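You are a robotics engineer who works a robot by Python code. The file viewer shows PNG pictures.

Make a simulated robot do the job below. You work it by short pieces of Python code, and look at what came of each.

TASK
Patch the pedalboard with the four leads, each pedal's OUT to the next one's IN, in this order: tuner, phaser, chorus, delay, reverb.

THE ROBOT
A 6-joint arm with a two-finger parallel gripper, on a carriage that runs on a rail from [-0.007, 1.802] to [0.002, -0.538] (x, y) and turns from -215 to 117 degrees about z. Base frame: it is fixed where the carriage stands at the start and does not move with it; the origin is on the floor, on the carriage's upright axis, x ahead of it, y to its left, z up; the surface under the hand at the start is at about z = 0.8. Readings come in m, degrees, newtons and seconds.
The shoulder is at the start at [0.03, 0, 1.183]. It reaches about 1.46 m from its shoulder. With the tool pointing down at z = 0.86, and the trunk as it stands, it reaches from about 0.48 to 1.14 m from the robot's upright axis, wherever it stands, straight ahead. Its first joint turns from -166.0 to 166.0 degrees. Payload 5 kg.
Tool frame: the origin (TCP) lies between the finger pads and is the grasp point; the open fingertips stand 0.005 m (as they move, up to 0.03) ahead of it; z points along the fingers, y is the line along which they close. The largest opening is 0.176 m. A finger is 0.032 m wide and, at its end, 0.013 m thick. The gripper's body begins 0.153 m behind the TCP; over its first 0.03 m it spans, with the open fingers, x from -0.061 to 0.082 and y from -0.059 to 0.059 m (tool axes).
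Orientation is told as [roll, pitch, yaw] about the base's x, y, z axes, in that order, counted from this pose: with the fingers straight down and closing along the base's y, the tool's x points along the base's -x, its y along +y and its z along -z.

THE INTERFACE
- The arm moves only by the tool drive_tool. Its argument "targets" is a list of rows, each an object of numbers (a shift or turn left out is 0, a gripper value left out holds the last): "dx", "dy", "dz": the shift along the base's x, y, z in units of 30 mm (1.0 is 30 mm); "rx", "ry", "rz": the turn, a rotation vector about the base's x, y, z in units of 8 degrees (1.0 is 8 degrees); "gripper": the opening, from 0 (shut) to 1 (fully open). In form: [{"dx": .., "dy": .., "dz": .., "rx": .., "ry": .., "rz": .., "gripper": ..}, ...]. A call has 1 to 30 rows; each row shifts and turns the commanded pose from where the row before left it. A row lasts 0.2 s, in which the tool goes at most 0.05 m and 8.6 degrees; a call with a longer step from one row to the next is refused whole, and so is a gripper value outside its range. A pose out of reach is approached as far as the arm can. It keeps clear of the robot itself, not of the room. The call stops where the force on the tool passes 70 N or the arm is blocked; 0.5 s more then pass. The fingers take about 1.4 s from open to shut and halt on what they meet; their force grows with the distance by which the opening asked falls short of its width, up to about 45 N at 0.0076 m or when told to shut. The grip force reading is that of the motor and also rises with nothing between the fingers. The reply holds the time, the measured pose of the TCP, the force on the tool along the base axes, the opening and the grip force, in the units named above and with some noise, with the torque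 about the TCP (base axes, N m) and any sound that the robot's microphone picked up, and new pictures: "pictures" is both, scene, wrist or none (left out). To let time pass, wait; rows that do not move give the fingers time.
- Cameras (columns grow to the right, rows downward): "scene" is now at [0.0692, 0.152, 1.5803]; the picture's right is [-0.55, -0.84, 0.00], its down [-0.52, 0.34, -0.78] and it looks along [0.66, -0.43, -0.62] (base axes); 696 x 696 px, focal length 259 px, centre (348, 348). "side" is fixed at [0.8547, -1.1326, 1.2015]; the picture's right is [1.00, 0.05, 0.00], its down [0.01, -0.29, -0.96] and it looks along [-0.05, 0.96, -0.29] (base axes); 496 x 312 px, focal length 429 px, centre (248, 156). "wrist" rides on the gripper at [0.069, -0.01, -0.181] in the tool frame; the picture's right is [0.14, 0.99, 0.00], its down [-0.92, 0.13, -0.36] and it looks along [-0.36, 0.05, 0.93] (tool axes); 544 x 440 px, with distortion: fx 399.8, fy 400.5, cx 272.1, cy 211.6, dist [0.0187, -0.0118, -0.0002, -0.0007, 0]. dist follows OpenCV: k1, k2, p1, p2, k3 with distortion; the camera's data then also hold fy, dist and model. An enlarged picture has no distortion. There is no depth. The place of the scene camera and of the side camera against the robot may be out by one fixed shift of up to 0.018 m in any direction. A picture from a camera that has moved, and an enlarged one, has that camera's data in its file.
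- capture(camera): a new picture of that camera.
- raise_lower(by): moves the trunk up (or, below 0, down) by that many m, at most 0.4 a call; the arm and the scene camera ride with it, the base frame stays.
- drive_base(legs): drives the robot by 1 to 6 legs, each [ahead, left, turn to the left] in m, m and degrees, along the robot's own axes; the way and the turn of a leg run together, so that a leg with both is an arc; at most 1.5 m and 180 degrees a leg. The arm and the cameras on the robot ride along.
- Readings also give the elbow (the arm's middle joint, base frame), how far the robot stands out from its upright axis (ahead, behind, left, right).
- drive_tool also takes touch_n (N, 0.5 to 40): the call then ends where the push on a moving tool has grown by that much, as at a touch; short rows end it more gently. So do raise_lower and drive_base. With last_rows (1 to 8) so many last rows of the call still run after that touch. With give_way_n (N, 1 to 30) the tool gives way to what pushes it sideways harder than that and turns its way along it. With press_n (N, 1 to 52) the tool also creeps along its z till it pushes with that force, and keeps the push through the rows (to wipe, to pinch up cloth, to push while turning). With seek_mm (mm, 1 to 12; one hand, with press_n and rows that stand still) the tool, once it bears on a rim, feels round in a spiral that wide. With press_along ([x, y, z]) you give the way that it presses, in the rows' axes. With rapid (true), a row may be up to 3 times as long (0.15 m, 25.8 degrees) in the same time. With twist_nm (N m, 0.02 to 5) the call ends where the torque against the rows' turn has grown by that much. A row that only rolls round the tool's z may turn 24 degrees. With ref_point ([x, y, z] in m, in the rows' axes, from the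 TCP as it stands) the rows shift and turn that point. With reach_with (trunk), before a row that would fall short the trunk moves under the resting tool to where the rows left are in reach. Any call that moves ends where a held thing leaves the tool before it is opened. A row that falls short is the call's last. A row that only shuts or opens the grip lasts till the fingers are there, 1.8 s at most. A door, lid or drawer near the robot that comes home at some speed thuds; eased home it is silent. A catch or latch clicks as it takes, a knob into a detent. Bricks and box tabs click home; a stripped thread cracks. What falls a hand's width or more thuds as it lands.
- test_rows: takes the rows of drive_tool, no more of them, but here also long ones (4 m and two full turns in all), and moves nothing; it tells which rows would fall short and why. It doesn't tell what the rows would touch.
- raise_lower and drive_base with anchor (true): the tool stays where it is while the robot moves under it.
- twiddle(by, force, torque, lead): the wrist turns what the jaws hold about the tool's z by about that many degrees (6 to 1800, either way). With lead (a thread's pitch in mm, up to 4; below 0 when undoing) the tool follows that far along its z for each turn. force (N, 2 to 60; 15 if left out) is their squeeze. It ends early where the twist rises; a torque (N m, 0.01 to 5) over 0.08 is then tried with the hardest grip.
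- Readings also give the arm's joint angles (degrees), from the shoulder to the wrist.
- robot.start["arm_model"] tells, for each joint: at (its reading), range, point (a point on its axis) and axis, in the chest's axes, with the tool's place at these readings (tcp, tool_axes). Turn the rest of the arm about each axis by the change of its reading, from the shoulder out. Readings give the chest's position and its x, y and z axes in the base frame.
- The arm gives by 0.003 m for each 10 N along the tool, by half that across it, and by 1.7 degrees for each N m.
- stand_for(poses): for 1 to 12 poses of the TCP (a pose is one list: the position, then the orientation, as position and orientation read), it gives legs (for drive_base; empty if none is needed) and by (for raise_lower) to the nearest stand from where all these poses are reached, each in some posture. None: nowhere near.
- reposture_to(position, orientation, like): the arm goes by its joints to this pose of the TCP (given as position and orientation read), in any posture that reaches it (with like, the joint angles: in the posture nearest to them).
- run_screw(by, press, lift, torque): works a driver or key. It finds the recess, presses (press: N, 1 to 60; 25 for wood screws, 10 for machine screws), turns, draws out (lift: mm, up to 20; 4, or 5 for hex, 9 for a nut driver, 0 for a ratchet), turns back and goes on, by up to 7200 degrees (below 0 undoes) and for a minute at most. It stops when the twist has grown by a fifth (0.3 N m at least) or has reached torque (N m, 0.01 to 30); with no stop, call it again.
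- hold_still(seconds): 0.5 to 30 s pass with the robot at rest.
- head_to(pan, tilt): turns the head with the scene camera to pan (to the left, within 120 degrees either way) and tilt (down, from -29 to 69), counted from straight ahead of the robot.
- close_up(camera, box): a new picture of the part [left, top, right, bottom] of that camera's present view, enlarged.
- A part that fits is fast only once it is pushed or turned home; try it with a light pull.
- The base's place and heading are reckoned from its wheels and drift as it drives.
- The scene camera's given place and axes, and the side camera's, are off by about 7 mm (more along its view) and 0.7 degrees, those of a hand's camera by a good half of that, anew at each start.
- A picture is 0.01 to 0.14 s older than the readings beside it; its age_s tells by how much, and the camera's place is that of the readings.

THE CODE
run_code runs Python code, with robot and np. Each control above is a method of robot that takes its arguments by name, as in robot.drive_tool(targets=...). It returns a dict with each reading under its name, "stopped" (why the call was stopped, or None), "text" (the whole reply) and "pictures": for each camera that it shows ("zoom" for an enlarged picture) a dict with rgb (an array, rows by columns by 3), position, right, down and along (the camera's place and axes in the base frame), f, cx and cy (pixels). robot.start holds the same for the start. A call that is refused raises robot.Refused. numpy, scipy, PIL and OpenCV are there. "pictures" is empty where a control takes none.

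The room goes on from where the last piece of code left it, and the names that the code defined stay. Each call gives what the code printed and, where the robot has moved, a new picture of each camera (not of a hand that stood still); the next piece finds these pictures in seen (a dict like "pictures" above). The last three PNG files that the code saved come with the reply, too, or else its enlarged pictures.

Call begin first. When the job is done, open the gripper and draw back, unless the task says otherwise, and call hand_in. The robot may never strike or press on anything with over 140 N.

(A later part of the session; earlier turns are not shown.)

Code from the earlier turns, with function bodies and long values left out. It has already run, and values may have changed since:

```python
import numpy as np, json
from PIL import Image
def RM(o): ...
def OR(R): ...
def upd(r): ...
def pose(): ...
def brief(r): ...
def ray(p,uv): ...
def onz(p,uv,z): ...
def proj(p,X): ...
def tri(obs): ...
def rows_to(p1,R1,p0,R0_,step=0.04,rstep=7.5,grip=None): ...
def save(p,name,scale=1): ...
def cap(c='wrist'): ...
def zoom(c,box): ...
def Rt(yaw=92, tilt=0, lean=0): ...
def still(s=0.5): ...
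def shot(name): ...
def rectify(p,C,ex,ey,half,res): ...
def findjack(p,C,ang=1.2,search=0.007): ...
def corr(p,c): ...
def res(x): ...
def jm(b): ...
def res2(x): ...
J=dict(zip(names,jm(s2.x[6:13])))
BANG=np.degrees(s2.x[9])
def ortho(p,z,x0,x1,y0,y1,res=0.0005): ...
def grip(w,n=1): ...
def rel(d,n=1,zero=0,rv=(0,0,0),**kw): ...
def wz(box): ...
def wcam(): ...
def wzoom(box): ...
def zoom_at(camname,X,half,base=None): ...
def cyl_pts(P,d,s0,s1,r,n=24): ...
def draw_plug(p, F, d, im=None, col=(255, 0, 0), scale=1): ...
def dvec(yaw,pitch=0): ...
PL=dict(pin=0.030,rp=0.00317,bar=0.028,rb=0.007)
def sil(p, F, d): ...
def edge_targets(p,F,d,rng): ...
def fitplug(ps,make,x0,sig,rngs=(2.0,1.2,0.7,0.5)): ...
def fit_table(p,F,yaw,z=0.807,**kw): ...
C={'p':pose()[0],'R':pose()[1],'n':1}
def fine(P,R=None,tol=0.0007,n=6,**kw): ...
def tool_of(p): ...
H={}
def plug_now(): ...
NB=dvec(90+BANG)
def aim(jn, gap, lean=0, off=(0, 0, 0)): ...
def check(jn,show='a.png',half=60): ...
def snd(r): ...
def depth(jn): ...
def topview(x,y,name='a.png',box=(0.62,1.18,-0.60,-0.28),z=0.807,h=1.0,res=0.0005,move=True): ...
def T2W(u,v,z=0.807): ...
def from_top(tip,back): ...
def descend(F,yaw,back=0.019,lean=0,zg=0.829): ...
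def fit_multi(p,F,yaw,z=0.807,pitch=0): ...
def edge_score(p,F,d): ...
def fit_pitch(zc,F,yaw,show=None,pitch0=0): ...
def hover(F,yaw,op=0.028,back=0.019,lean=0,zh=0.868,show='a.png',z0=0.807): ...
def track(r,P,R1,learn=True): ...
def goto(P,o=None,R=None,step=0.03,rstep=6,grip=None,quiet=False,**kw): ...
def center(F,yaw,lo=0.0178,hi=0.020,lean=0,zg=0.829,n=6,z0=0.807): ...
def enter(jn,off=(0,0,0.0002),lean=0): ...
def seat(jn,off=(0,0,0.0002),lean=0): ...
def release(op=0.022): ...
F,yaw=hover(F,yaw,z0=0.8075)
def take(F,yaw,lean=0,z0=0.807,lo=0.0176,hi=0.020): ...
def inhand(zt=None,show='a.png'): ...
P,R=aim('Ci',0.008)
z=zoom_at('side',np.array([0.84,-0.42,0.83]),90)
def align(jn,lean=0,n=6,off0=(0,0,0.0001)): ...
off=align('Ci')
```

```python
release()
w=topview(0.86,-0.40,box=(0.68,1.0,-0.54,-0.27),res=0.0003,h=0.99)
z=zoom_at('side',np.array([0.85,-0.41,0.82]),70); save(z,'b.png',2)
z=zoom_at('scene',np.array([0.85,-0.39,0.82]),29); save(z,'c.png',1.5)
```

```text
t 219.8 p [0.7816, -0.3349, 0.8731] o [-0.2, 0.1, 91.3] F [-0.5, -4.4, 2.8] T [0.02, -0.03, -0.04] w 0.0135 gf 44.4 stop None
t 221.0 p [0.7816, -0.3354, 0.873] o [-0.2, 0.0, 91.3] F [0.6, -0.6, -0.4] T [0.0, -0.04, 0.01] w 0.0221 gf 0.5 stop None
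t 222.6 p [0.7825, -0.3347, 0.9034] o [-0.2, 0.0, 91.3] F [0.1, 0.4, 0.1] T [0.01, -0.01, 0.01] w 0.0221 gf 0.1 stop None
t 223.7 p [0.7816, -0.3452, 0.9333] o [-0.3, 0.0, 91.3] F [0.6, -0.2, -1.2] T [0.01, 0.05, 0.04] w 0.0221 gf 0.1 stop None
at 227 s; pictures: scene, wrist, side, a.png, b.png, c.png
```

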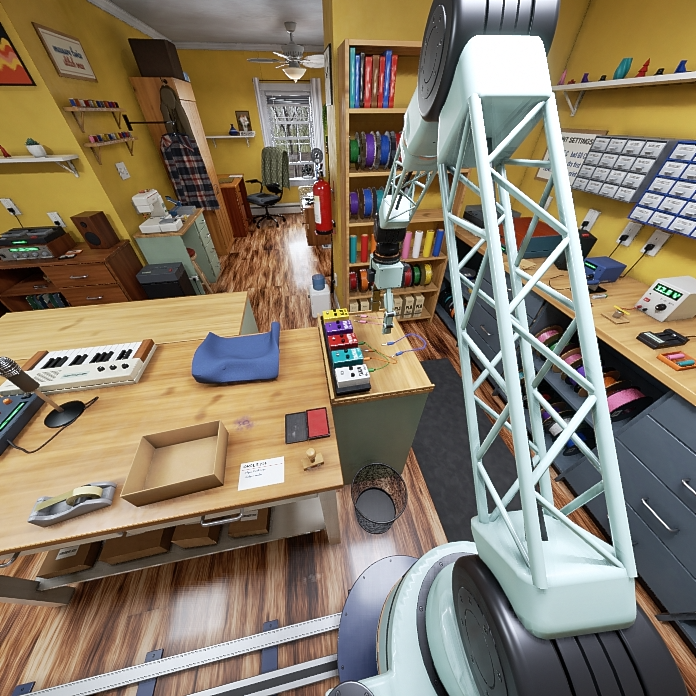

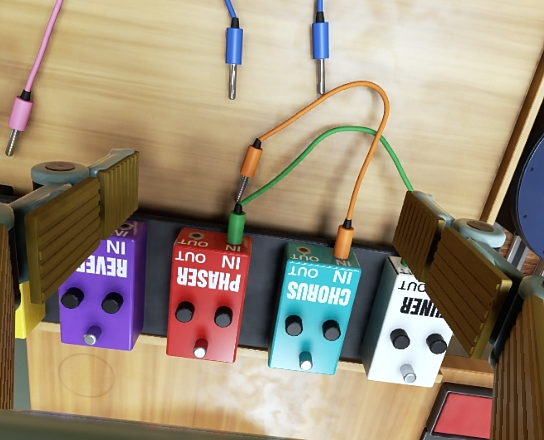

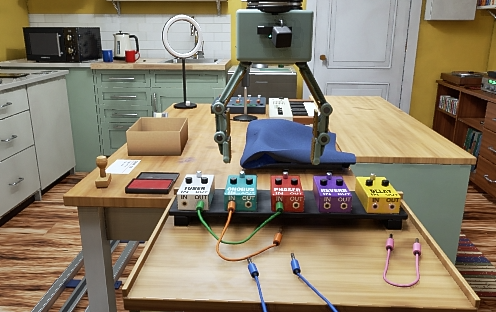

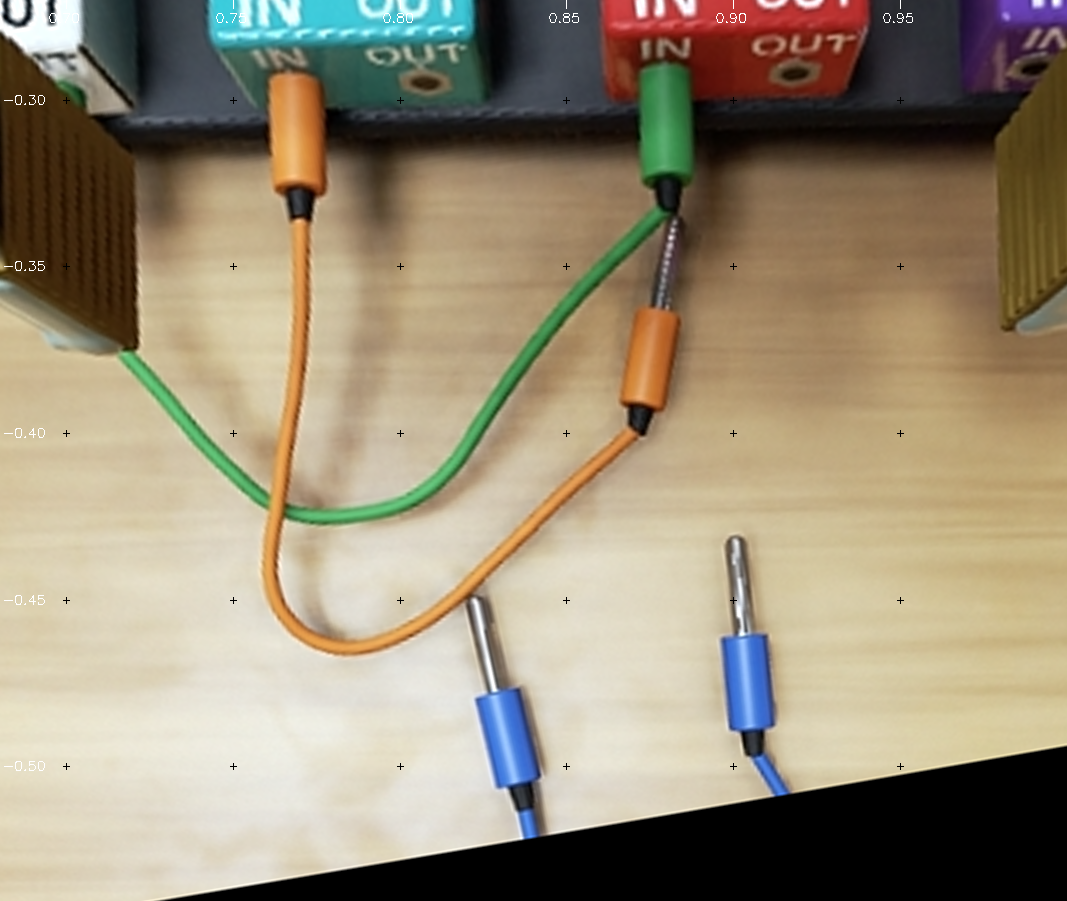

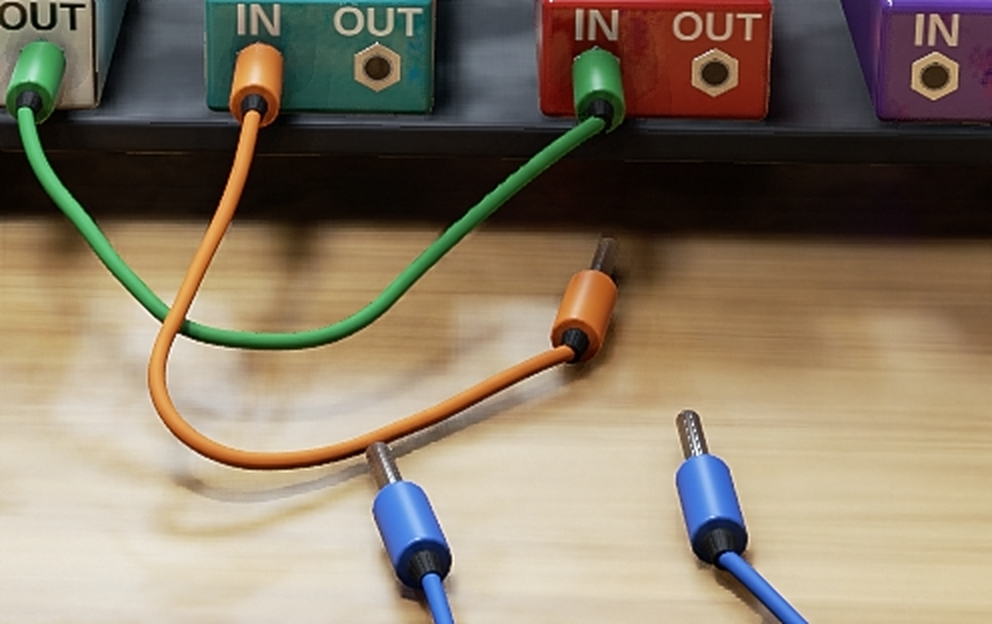

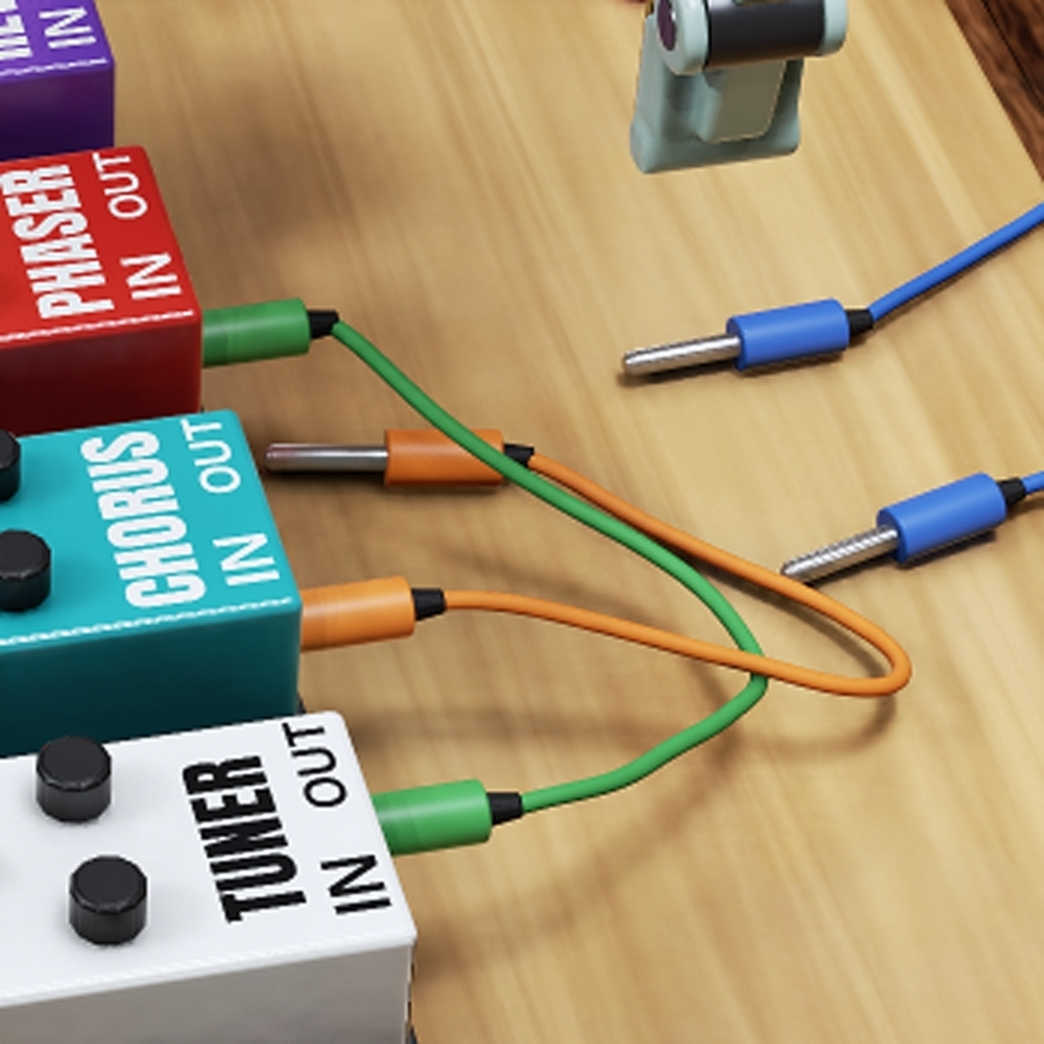

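```python
F,yaw=from_top((675,215),(643,406)); print(F,yaw)
z=zoom_at('wrist',F,50); F,yaw=fit_multi(z,F,yaw); Image.fromarray(draw_plug(z,F,dvec(yaw),scale=2)).save('a.png')
G=F-0.019*dvec(yaw)
goto([G[0]+0.03,G[1]-0.02,0.93],R=Rt(yaw),grip=0.025/0.176); grip(0.025)
goto([G[0]+0.03,G[1]-0.02,0.849],step=0.015)
goto([G[0]+0.003,G[1]-0.001,0.848],step=0.004,touch_n=3)
still()
z=zoom_at('wrist',F,70); F,yaw=fit_multi(z,F,yaw); Image.fromarray(draw_plug(z,F,dvec(yaw),scale=2)).save('b.png')
z=zoom_at('side',np.array([0.86,-0.38,0.83]),50); save(z,'c.png',2)
```

```text
[ 0.87762553 -0.36359449  0.807     ] 80.48903962070933
fit [ 0.8775 -0.3644 79.5875] err 0.017 score 6.7
t 228.0 p [0.9039, -0.4048, 0.929] o [0.3, 0.2, 79.6] F [1.0, -0.5, 0.0] T [-0.03, -0.02, 0.0] w 0.025 gf 0.0 stop None
t 228.5 p [0.9039, -0.4048, 0.9289] o [0.2, 0.3, 79.7] F [0.6, 0.1, -0.1] T [0.02, -0.04, -0.03] w 0.0247 gf 0.1 stop None
t 230.1 p [0.9062, -0.4034, 0.8473] o [0.3, 0.3, 79.7] F [0.9, 0.2, 1.0] T [0.0, -0.01, 0.01] w 0.0247 gf 0.0 stop None
t 232.3 p [0.8788, -0.3853, 0.8473] o [0.1, 0.3, 79.7] F [0.7, -0.7, 0.2] T [-0.03, 0.02, -0.02] w 0.0247 gf 0.0 stop None
fit [ 0.8773 -0.3625 79.5055] err 0.02 score 7.94
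at 233 s; pictures: scene, wrist, side, a.png, b.png, c.png
```

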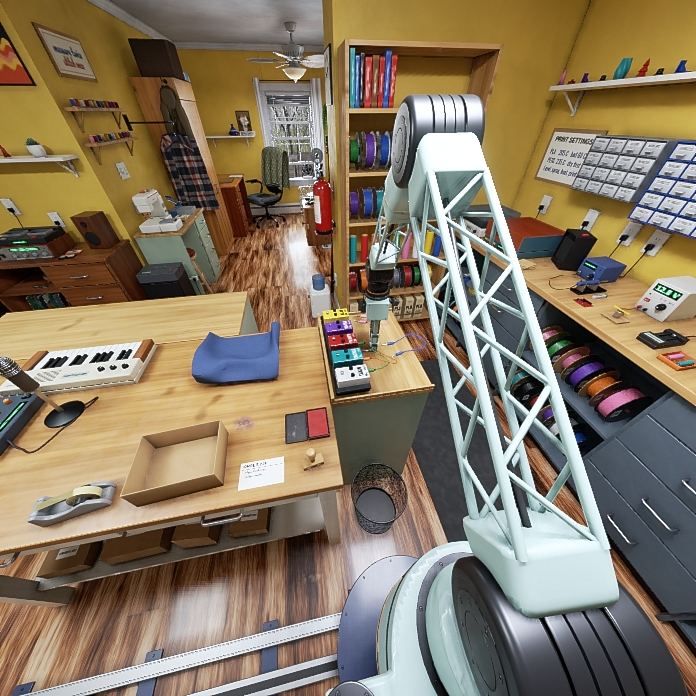

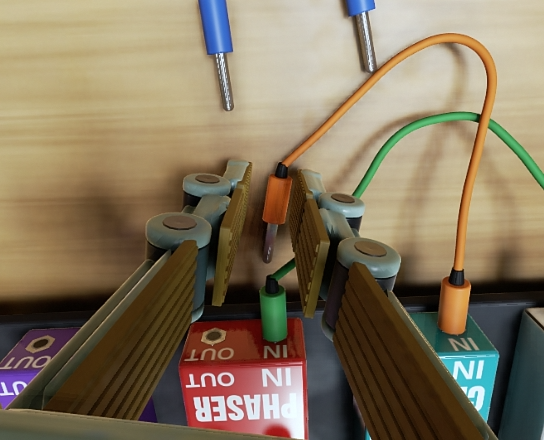

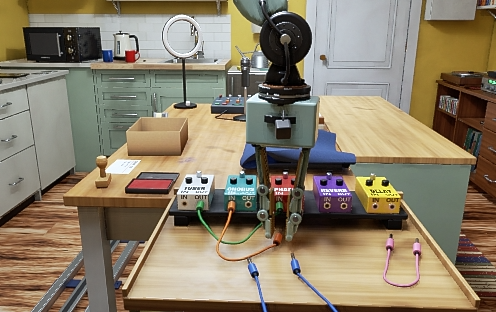

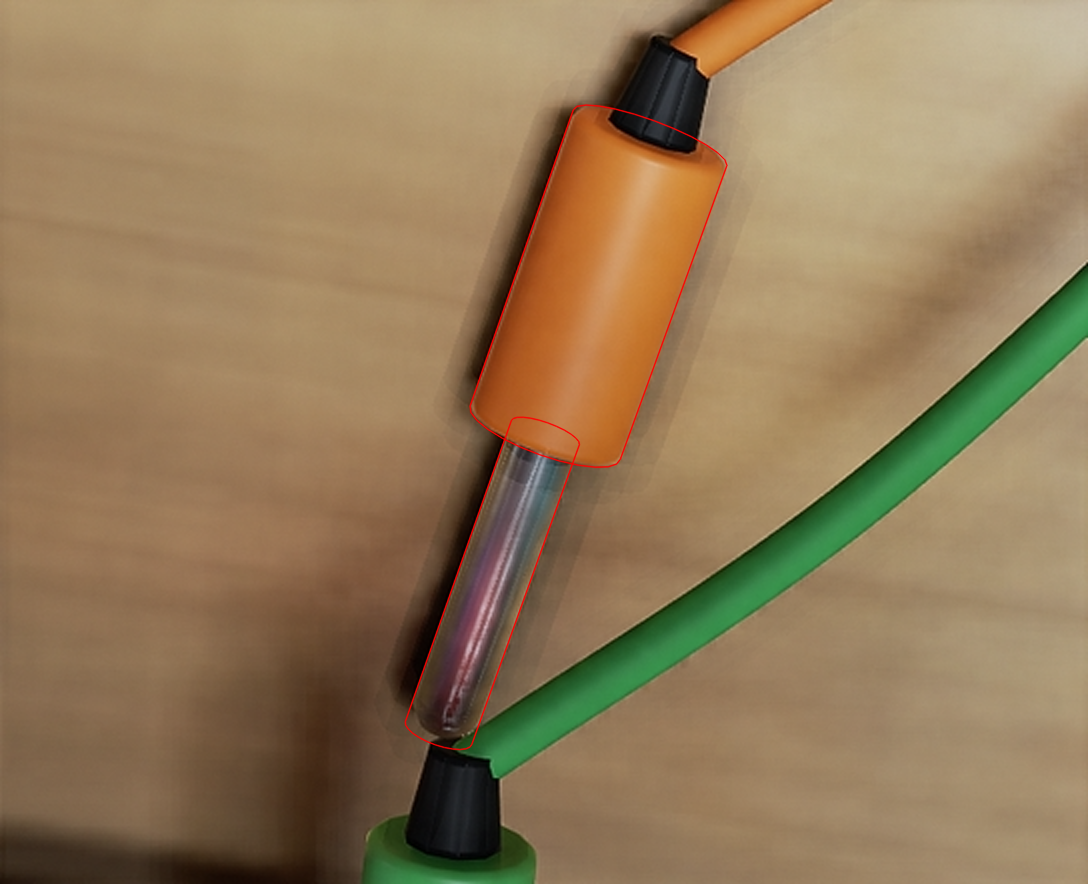

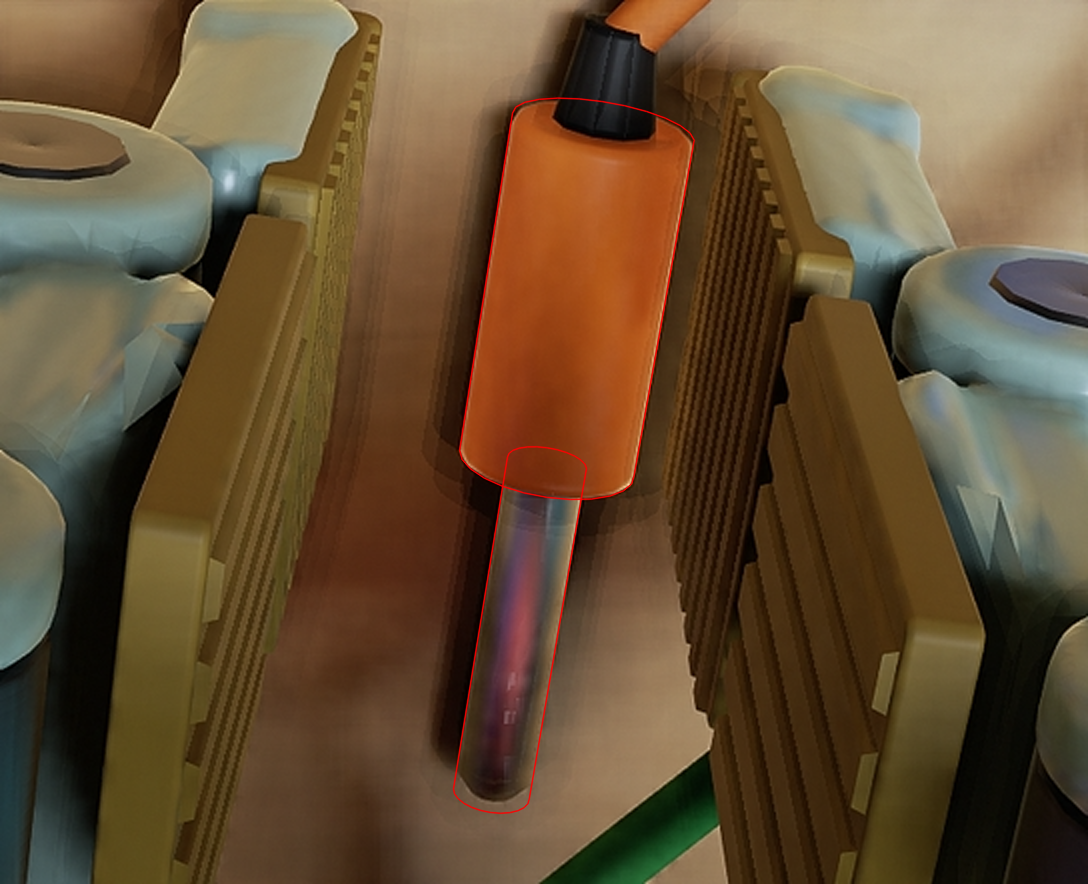

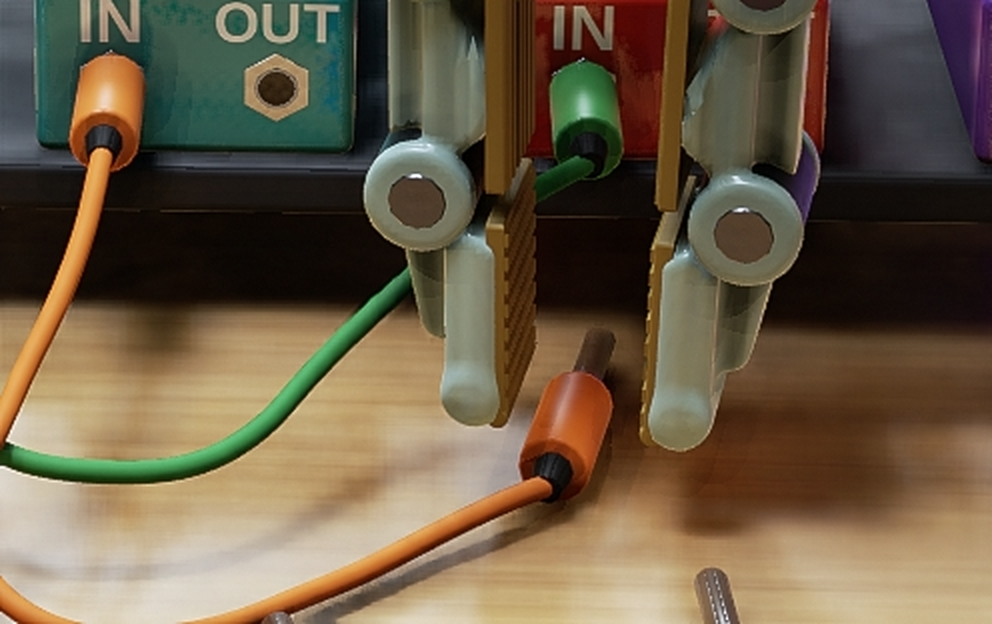

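```python
take(F,yaw,z0=0.8073)
z=zoom_at('side',np.array([0.86,-0.38,0.83]),50); save(z,'c.png',2)
```

```text
t 235.3 p [0.8742, -0.3816, 0.8293] o [-0.3, -0.1, 79.8] F [0.2, -0.5, 0.4] T [0.02, 0.0, 0.04] w 0.0247 gf 0.1 stop None
fit [ 0.8757 -0.3641 79.4732] err mm 0.024
F in tool mm [-17.8   2.2  22.9] cam z 0.8298
fit [ 0.8757 -0.3643 79.4792] err mm 0.029
  F in tool [-17.6   2.2  22.6] z 0.8298
t 236.5 p [0.8742, -0.3817, 0.8293] o [-0.3, -0.1, 79.8] F [-0.4, 0.0, 0.0] T [-0.02, 0.01, 0.0] w 0.0136 gf 45.1 stop None
zt 0.022505340215537406 0.02200000000000002
in hand F mm [-17.38   1.4   22.3 ] yaw 0.07 err 0.059
at 237 s; pictures: scene, wrist, side, a.png, c.png
```

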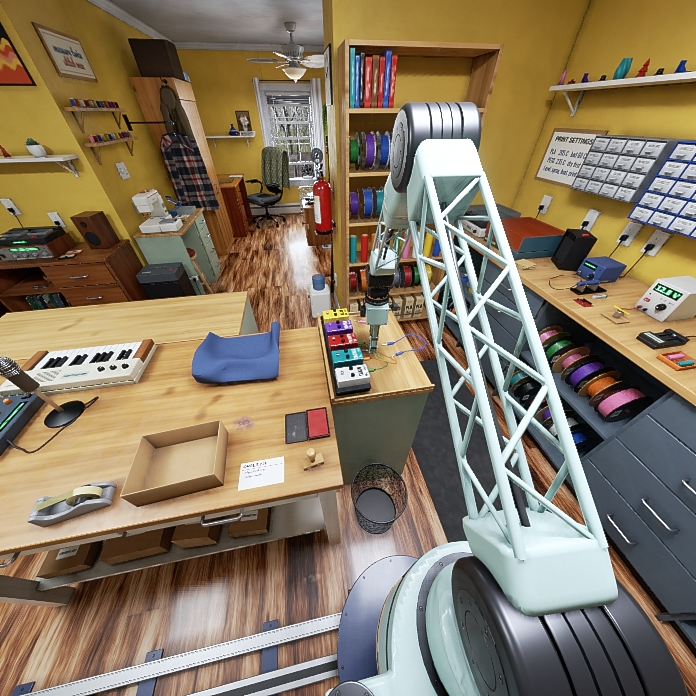

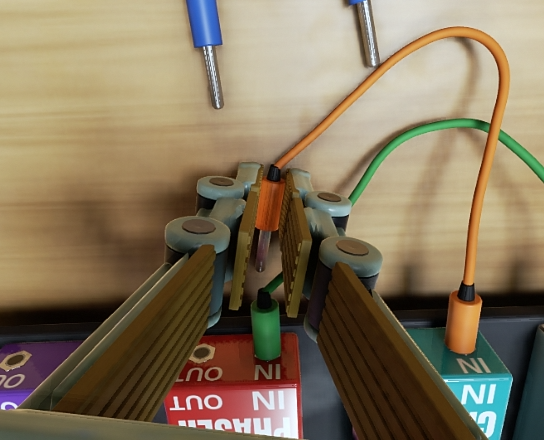

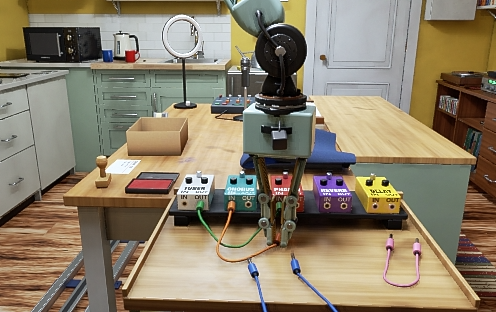

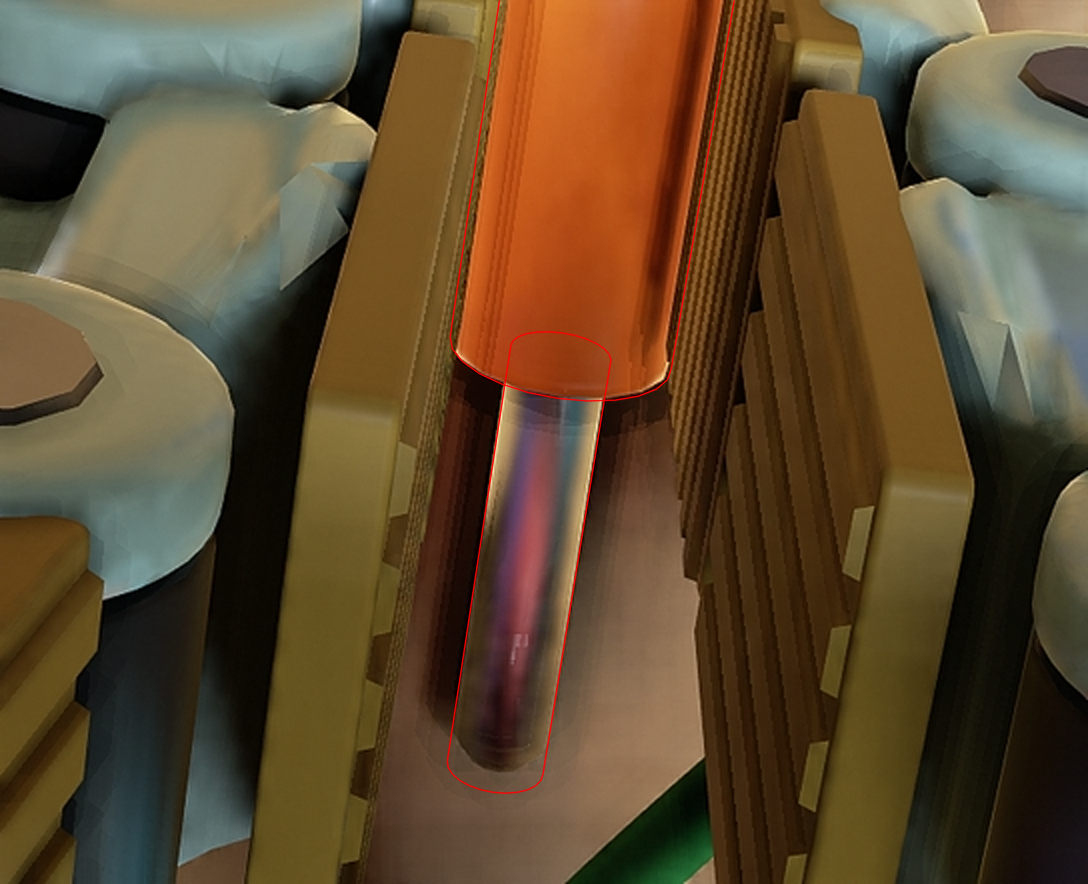

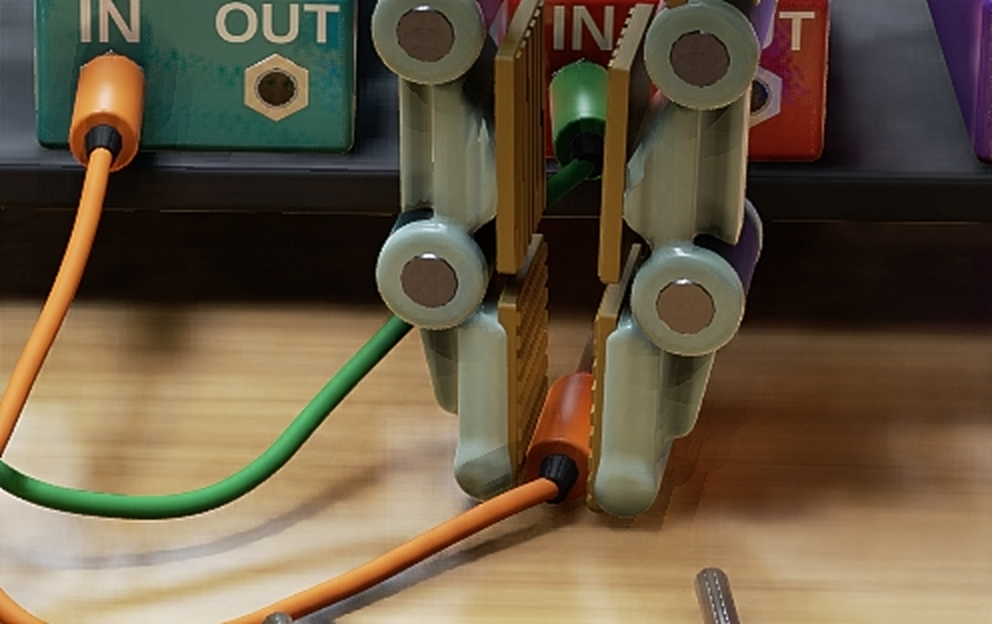

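```python
goto(C['p']+[0.012,0.0,0.010],step=0.005)
P,R=aim('Po',0.018); goto([P[0],P[1],0.845],R=R,step=0.006,rstep=2,touch_n=5)
P,R=aim('Po',0.012); goto(P,R=R,step=0.006,rstep=2,touch_n=5)
inhand(show=None)
off=align('Po'); print(off); check('Po')
z=zoom_at('side',np.array([0.86,-0.40,0.83]),75); save(z,'b.png',2)
```

```text
t 237.8 p [0.8862, -0.3821, 0.8402] o [-0.2, -0.1, 79.8] F [-0.3, 0.6, 0.0] T [0.01, 0.0, 0.02] w 0.0136 gf 44.9 stop None
t 239.5 p [0.9137, -0.379, 0.8457] o [-0.2, -0.2, 91.1] F [0.1, 0.7, -1.0] T [0.04, -0.07, 0.02] w 0.0136 gf 44.4 stop None
t 241.0 p [0.9163, -0.3735, 0.8744] o [-0.2, -0.2, 91.1] F [0.0, -1.1, 0.3] T [-0.01, 0.0, -0.02] w 0.0136 gf 44.4 stop None
in hand F mm [-17.35   1.35  22.3 ] yaw -0.02 err 0.071
jack seen - model mm [0. 0. 0.] corr 0.88 | tip - model jack (side,along,up) [ 1.  -4.1  1.3] | tip side vs seen 1.0
   side 1.0 up 1.3
jack seen - model mm [0.2 0.  0. ] corr 0.88 | tip - model jack (side,along,up) [ 0.3 -4.3  0.6] | tip side vs seen 0.1
   side 0.1 up 0.6
[-2.96184437e-04 -6.18180978e-06 -2.76586783e-04]
jack seen - model mm [0.2 0.  0. ] corr 0.88 | tip - model jack (side,along,up) [ 0.3 -4.3  0.6] | tip side vs seen 0.1
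at 243 s; pictures: scene, wrist, side, a.png, b.png
```

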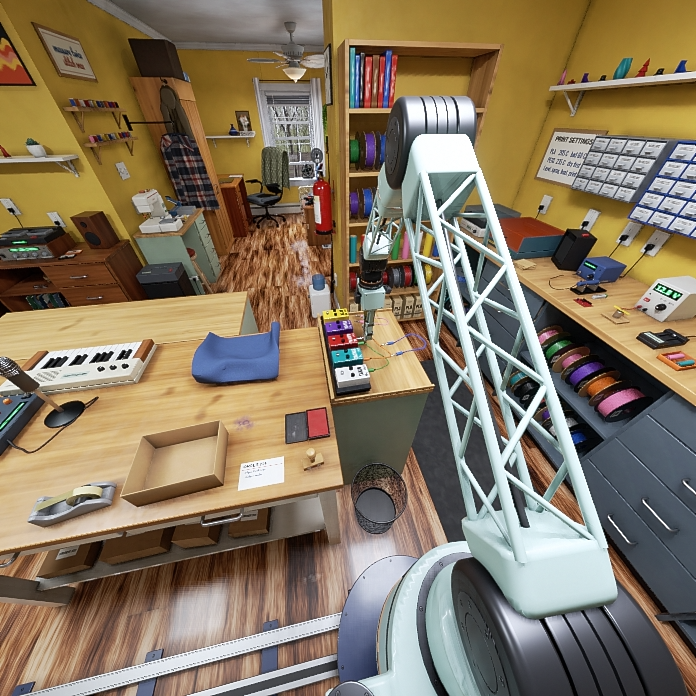

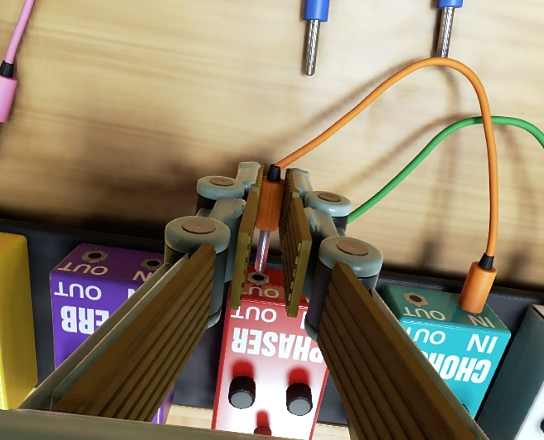

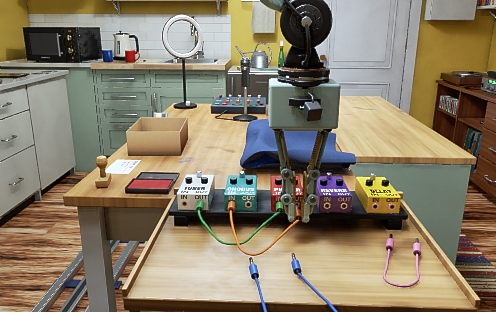

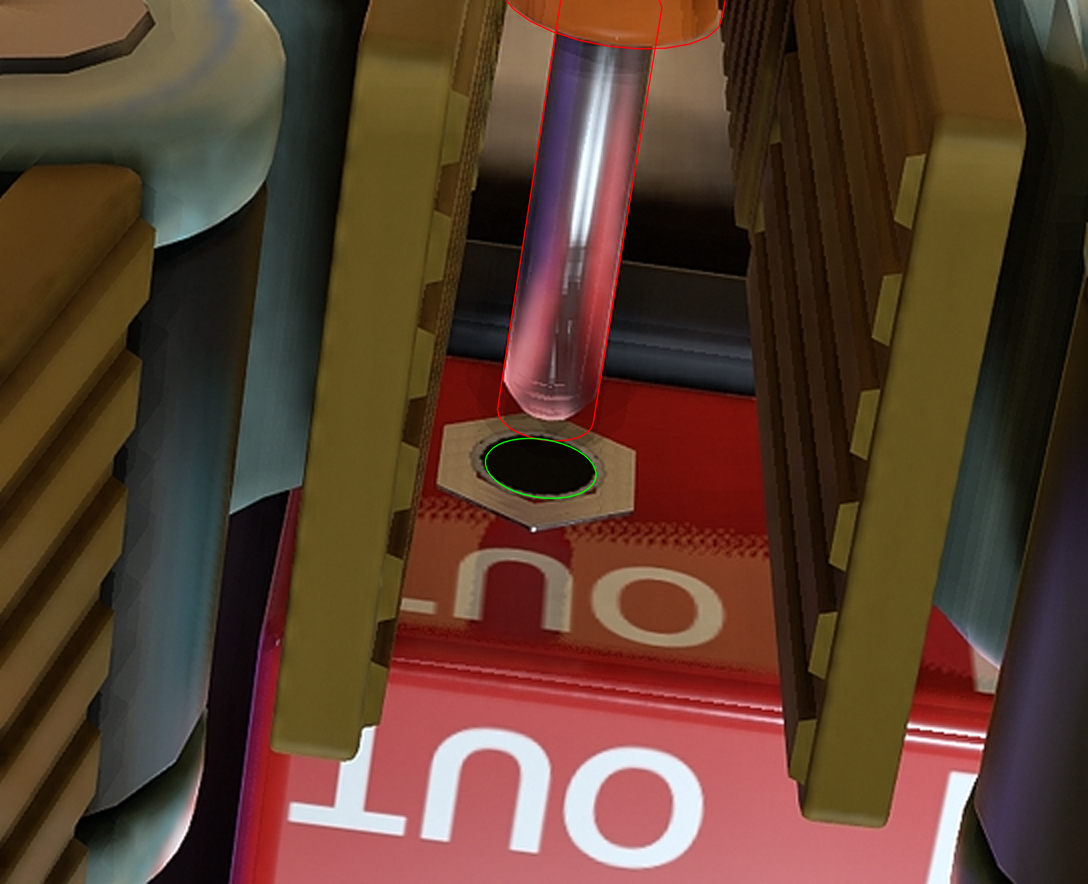

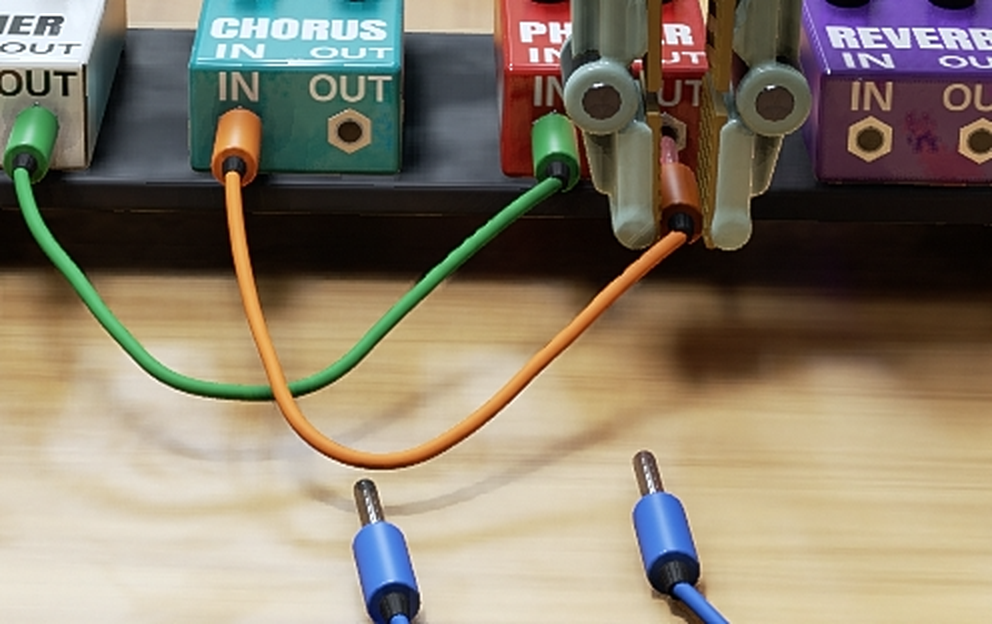

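```python
if enter('Po',off):
    print('snap',seat('Po',off))
check('Po')
z=zoom_at('side',np.array([0.90,-0.35,0.85]),42); save(z,'b.png',2)
```

```text
t 245.1 p [0.9149, -0.3579, 0.8748] o [-0.2, -0.1, 91.2] F [-0.7, -2.3, 1.9] T [0.02, 0.0, 0.03] w 0.0136 gf 44.9 stop stopped in row 7: the force on the tool changed by as much as was asked; the commanded pose now lies on the row's line, as far along as the tool got
depth 2.8 ["stopped in row 7: the force on the tool changed by as much as was asked; the commanded pose now lies on the row's line, as far along as the tool got"]
jack seen - model mm [-0.2 -0.   2.6] corr 0.22 | tip - model jack (side,along,up) [0.1 2.9 0.9] | tip side vs seen 0.3
at 245 s; pictures: scene, wrist, side, a.png, b.png
```

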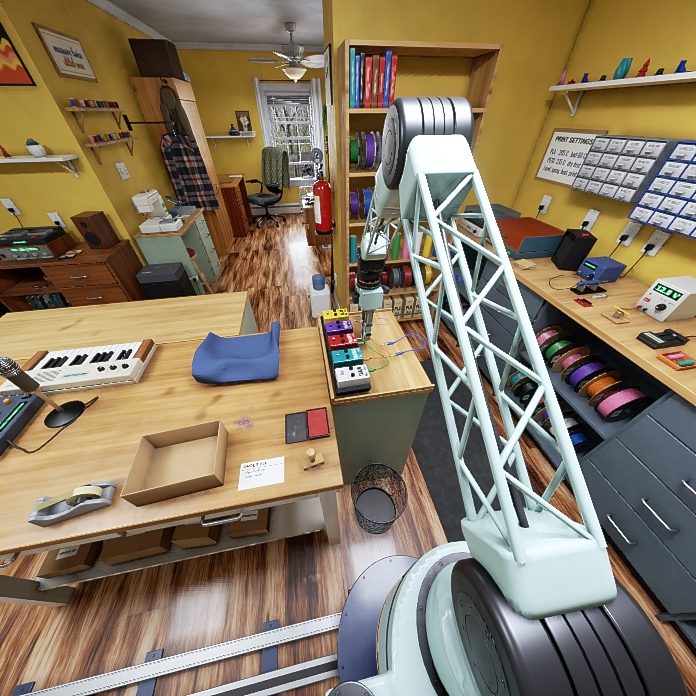

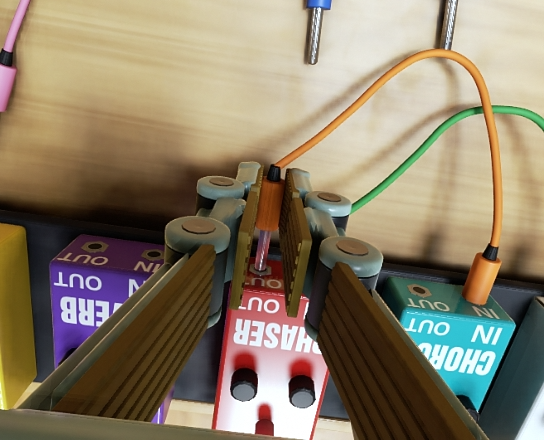

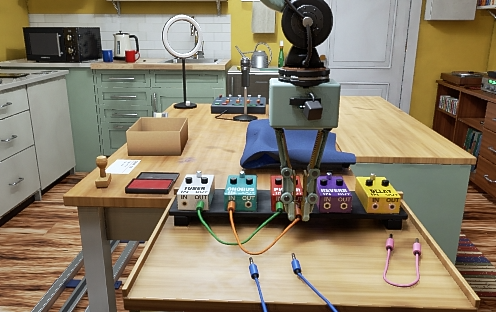

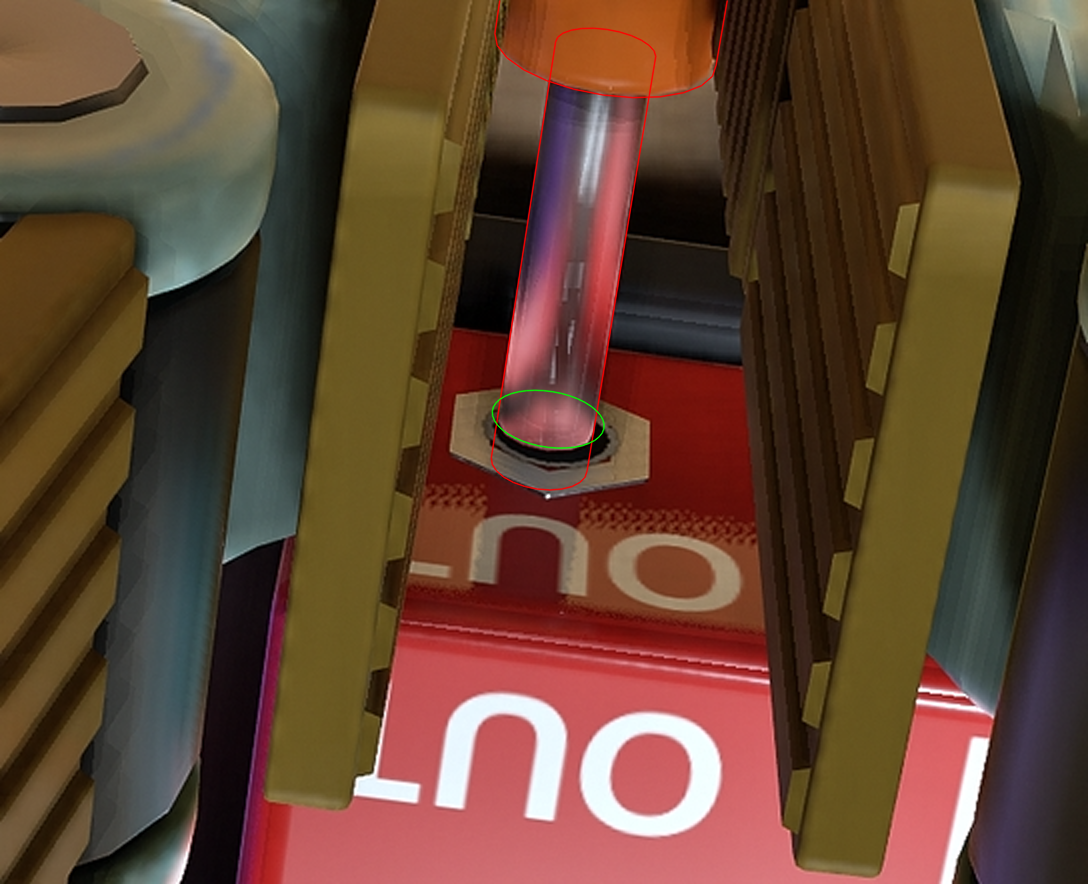

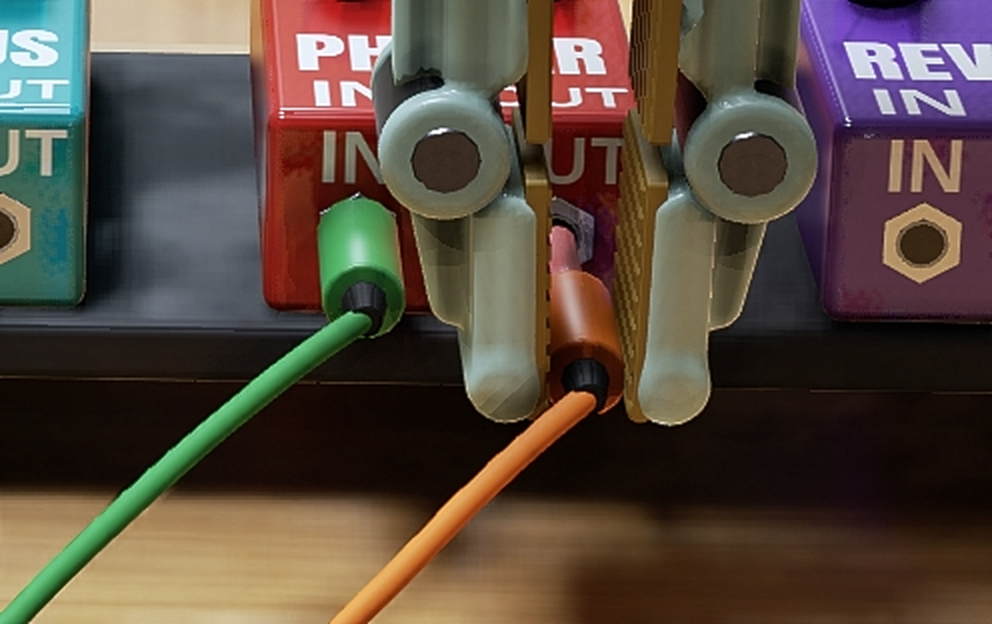

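```python
r=goto(C['p']+[0,0,0.001],step=0.001); print(depth('Po'))
r=goto(C['p']+NB*0.006,step=0.0012,touch_n=5); print(depth('Po'),snd(r))
def cur_off(jn,lean=0):
    P,R=aim(jn,0,lean=lean); e=C['p']-P; return e-NB*(e@NB)
off=cur_off('Po'); print(off)
if not r['stopped']: print('snap',seat('Po',off))
check('Po')
```

```text
t 245.5 p [0.9138, -0.3589, 0.8748] o [-0.1, -0.2, 91.3] F [-0.8, -0.9, 1.1] T [0.0, 0.08, 0.09] w 0.0136 gf 44.8 stop None
1.8
t 247.1 p [0.9131, -0.3537, 0.8752] o [-0.1, -0.1, 91.1] F [0.5, -1.3, 2.7] T [0.1, -0.11, -0.05] w 0.0136 gf 44.9 stop None
7.0 []
[3.11215765e-04 6.49553597e-06 1.60456835e-03]
t 249.0 p [0.9145, -0.3434, 0.8748] o [0.3, 0.1, 91.4] F [-4.5, -3.9, 2.0] T [-0.03, 0.13, 0.18] w 0.0136 gf 44.2 stop None
depth 17.2 []
t 250.6 p [0.9132, -0.3396, 0.8755] o [0.4, 0.6, 91.3] F [-2.9, -10.8, 0.2] T [-0.18, 0.08, 0.09] w 0.0136 gf 44.8 stop None
depth 20.8 []
t 251.9 p [0.9126, -0.3321, 0.8751] o [0.3, 0.4, 91.3] F [-2.8, -9.5, 2.4] T [-0.09, 0.08, 0.11] w 0.0136 gf 44.5 stop None
depth 28.4 ['heard: snap']
t 252.5 p [0.9126, -0.3318, 0.8752] o [0.3, 0.4, 91.3] F [-2.3, -12.4, 3.1] T [-0.15, 0.08, 0.08] w 0.0136 gf 44.5 stop None
depth 28.7 []
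t 253.1 p [0.9125, -0.3317, 0.8752] o [0.3, 0.5, 91.2] F [0.6, -13.0, -1.3] T [-0.26, -0.05, 0.02] w 0.0136 gf 44.5 stop None
depth 28.8 []
snap True
jack seen - model mm [ 0.6  0.  -4. ] corr 0.34 | tip - model jack (side,along,up) [ 1.2 29.2  1.5] | tip side vs seen 0.6
at 253 s; pictures: scene, wrist, side, a.png
```

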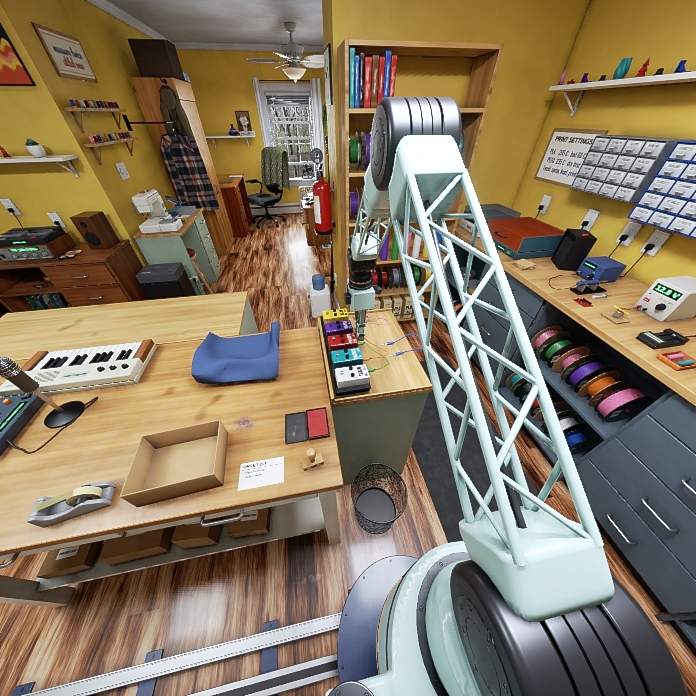

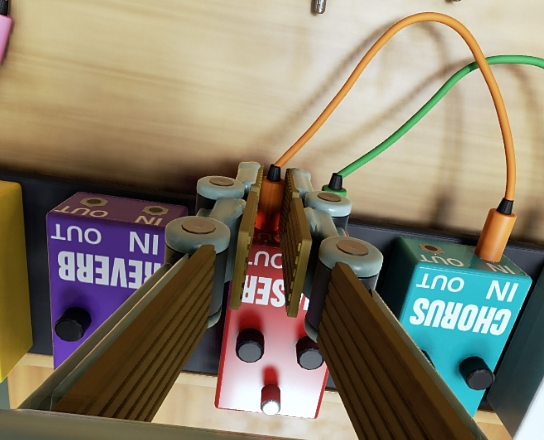

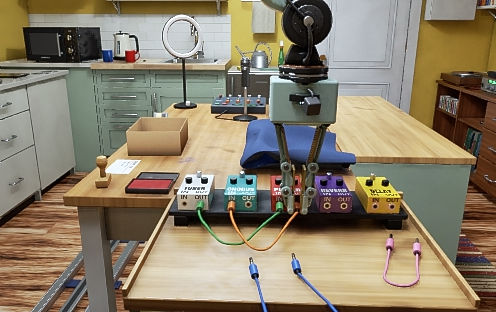

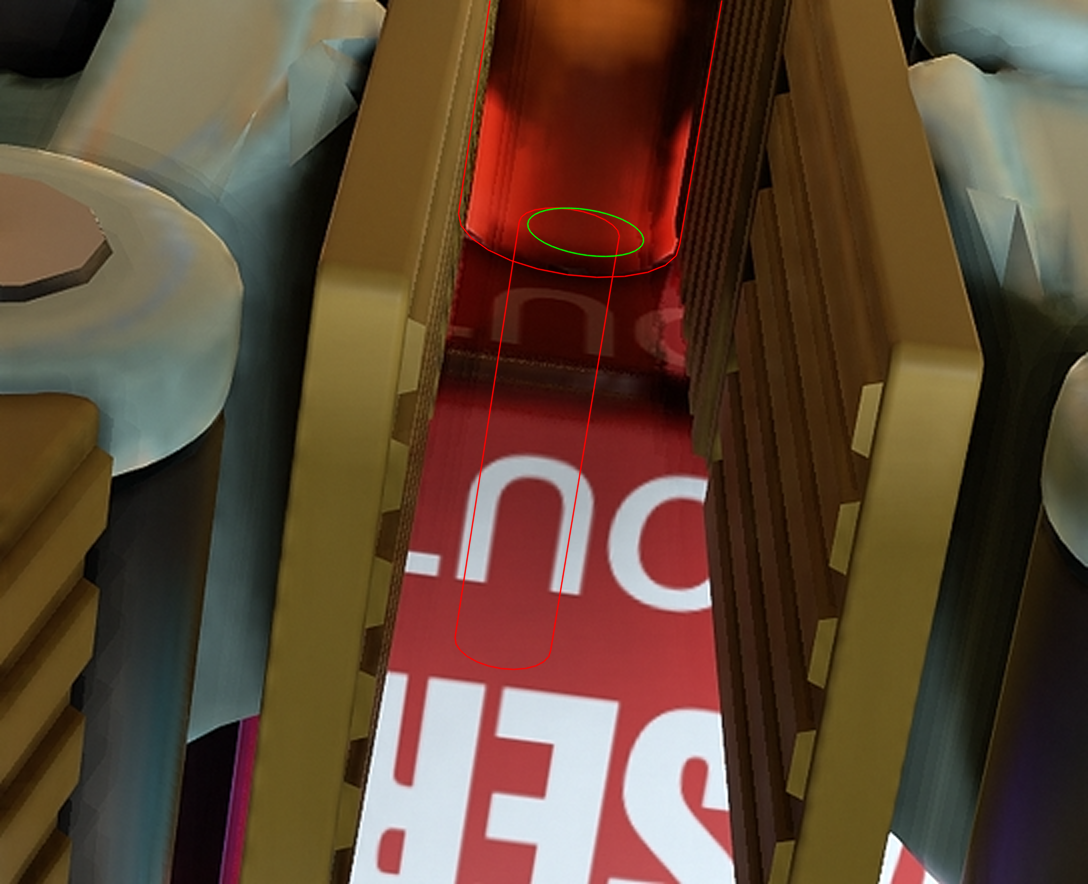

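```python
r=goto(C['p']+NB*0.0012,step=0.0012); print(depth('Po'))
goto(C['p']-NB*0.0012,step=0.0012)
release(op=0.020)
w=topview(0.88,-0.48,box=(0.68,1.14,-0.64,-0.27),res=0.0004,h=1.03)
z=zoom_at('side',np.array([0.85,-0.42,0.82]),100); save(z,'b.png',2)
```

```text
t 253.6 p [0.9124, -0.3317, 0.8753] o [0.2, 0.7, 91.1] F [-0.6, -16.9, 0.5] T [-0.25, 0.0, -0.02] w 0.0136 gf 45.0 stop None
28.7
t 254.1 p [0.9124, -0.3317, 0.8753] o [0.3, 0.7, 91.1] F [-2.7, -17.6, 1.6] T [-0.21, 0.04, 0.01] w 0.0136 gf 44.9 stop None
t 255.1 p [0.9127, -0.3318, 0.8751] o [0.4, 0.4, 91.4] F [-5.3, -5.6, 4.0] T [0.01, 0.11, 0.09] w 0.0136 gf 44.6 stop None
t 256.5 p [0.9127, -0.3324, 0.8751] o [0.3, 0.3, 91.3] F [-0.1, 0.2, -0.1] T [-0.01, -0.01, 0.0] w 0.02 gf 0.0 stop None
t 258.1 p [0.9124, -0.3311, 0.9053] o [0.3, 0.3, 91.3] F [-1.2, -0.8, 0.1] T [-0.05, -0.03, 0.01] w 0.0204 gf 0.1 stop None
t 259.2 p [0.9127, -0.3406, 0.9359] o [0.2, 0.2, 90.8] F [-0.9, 0.0, -0.4] T [0.01, 0.04, 0.01] w 0.0204 gf 0.1 stop None
at 263 s; pictures: scene, wrist, side, a.png, b.png
```

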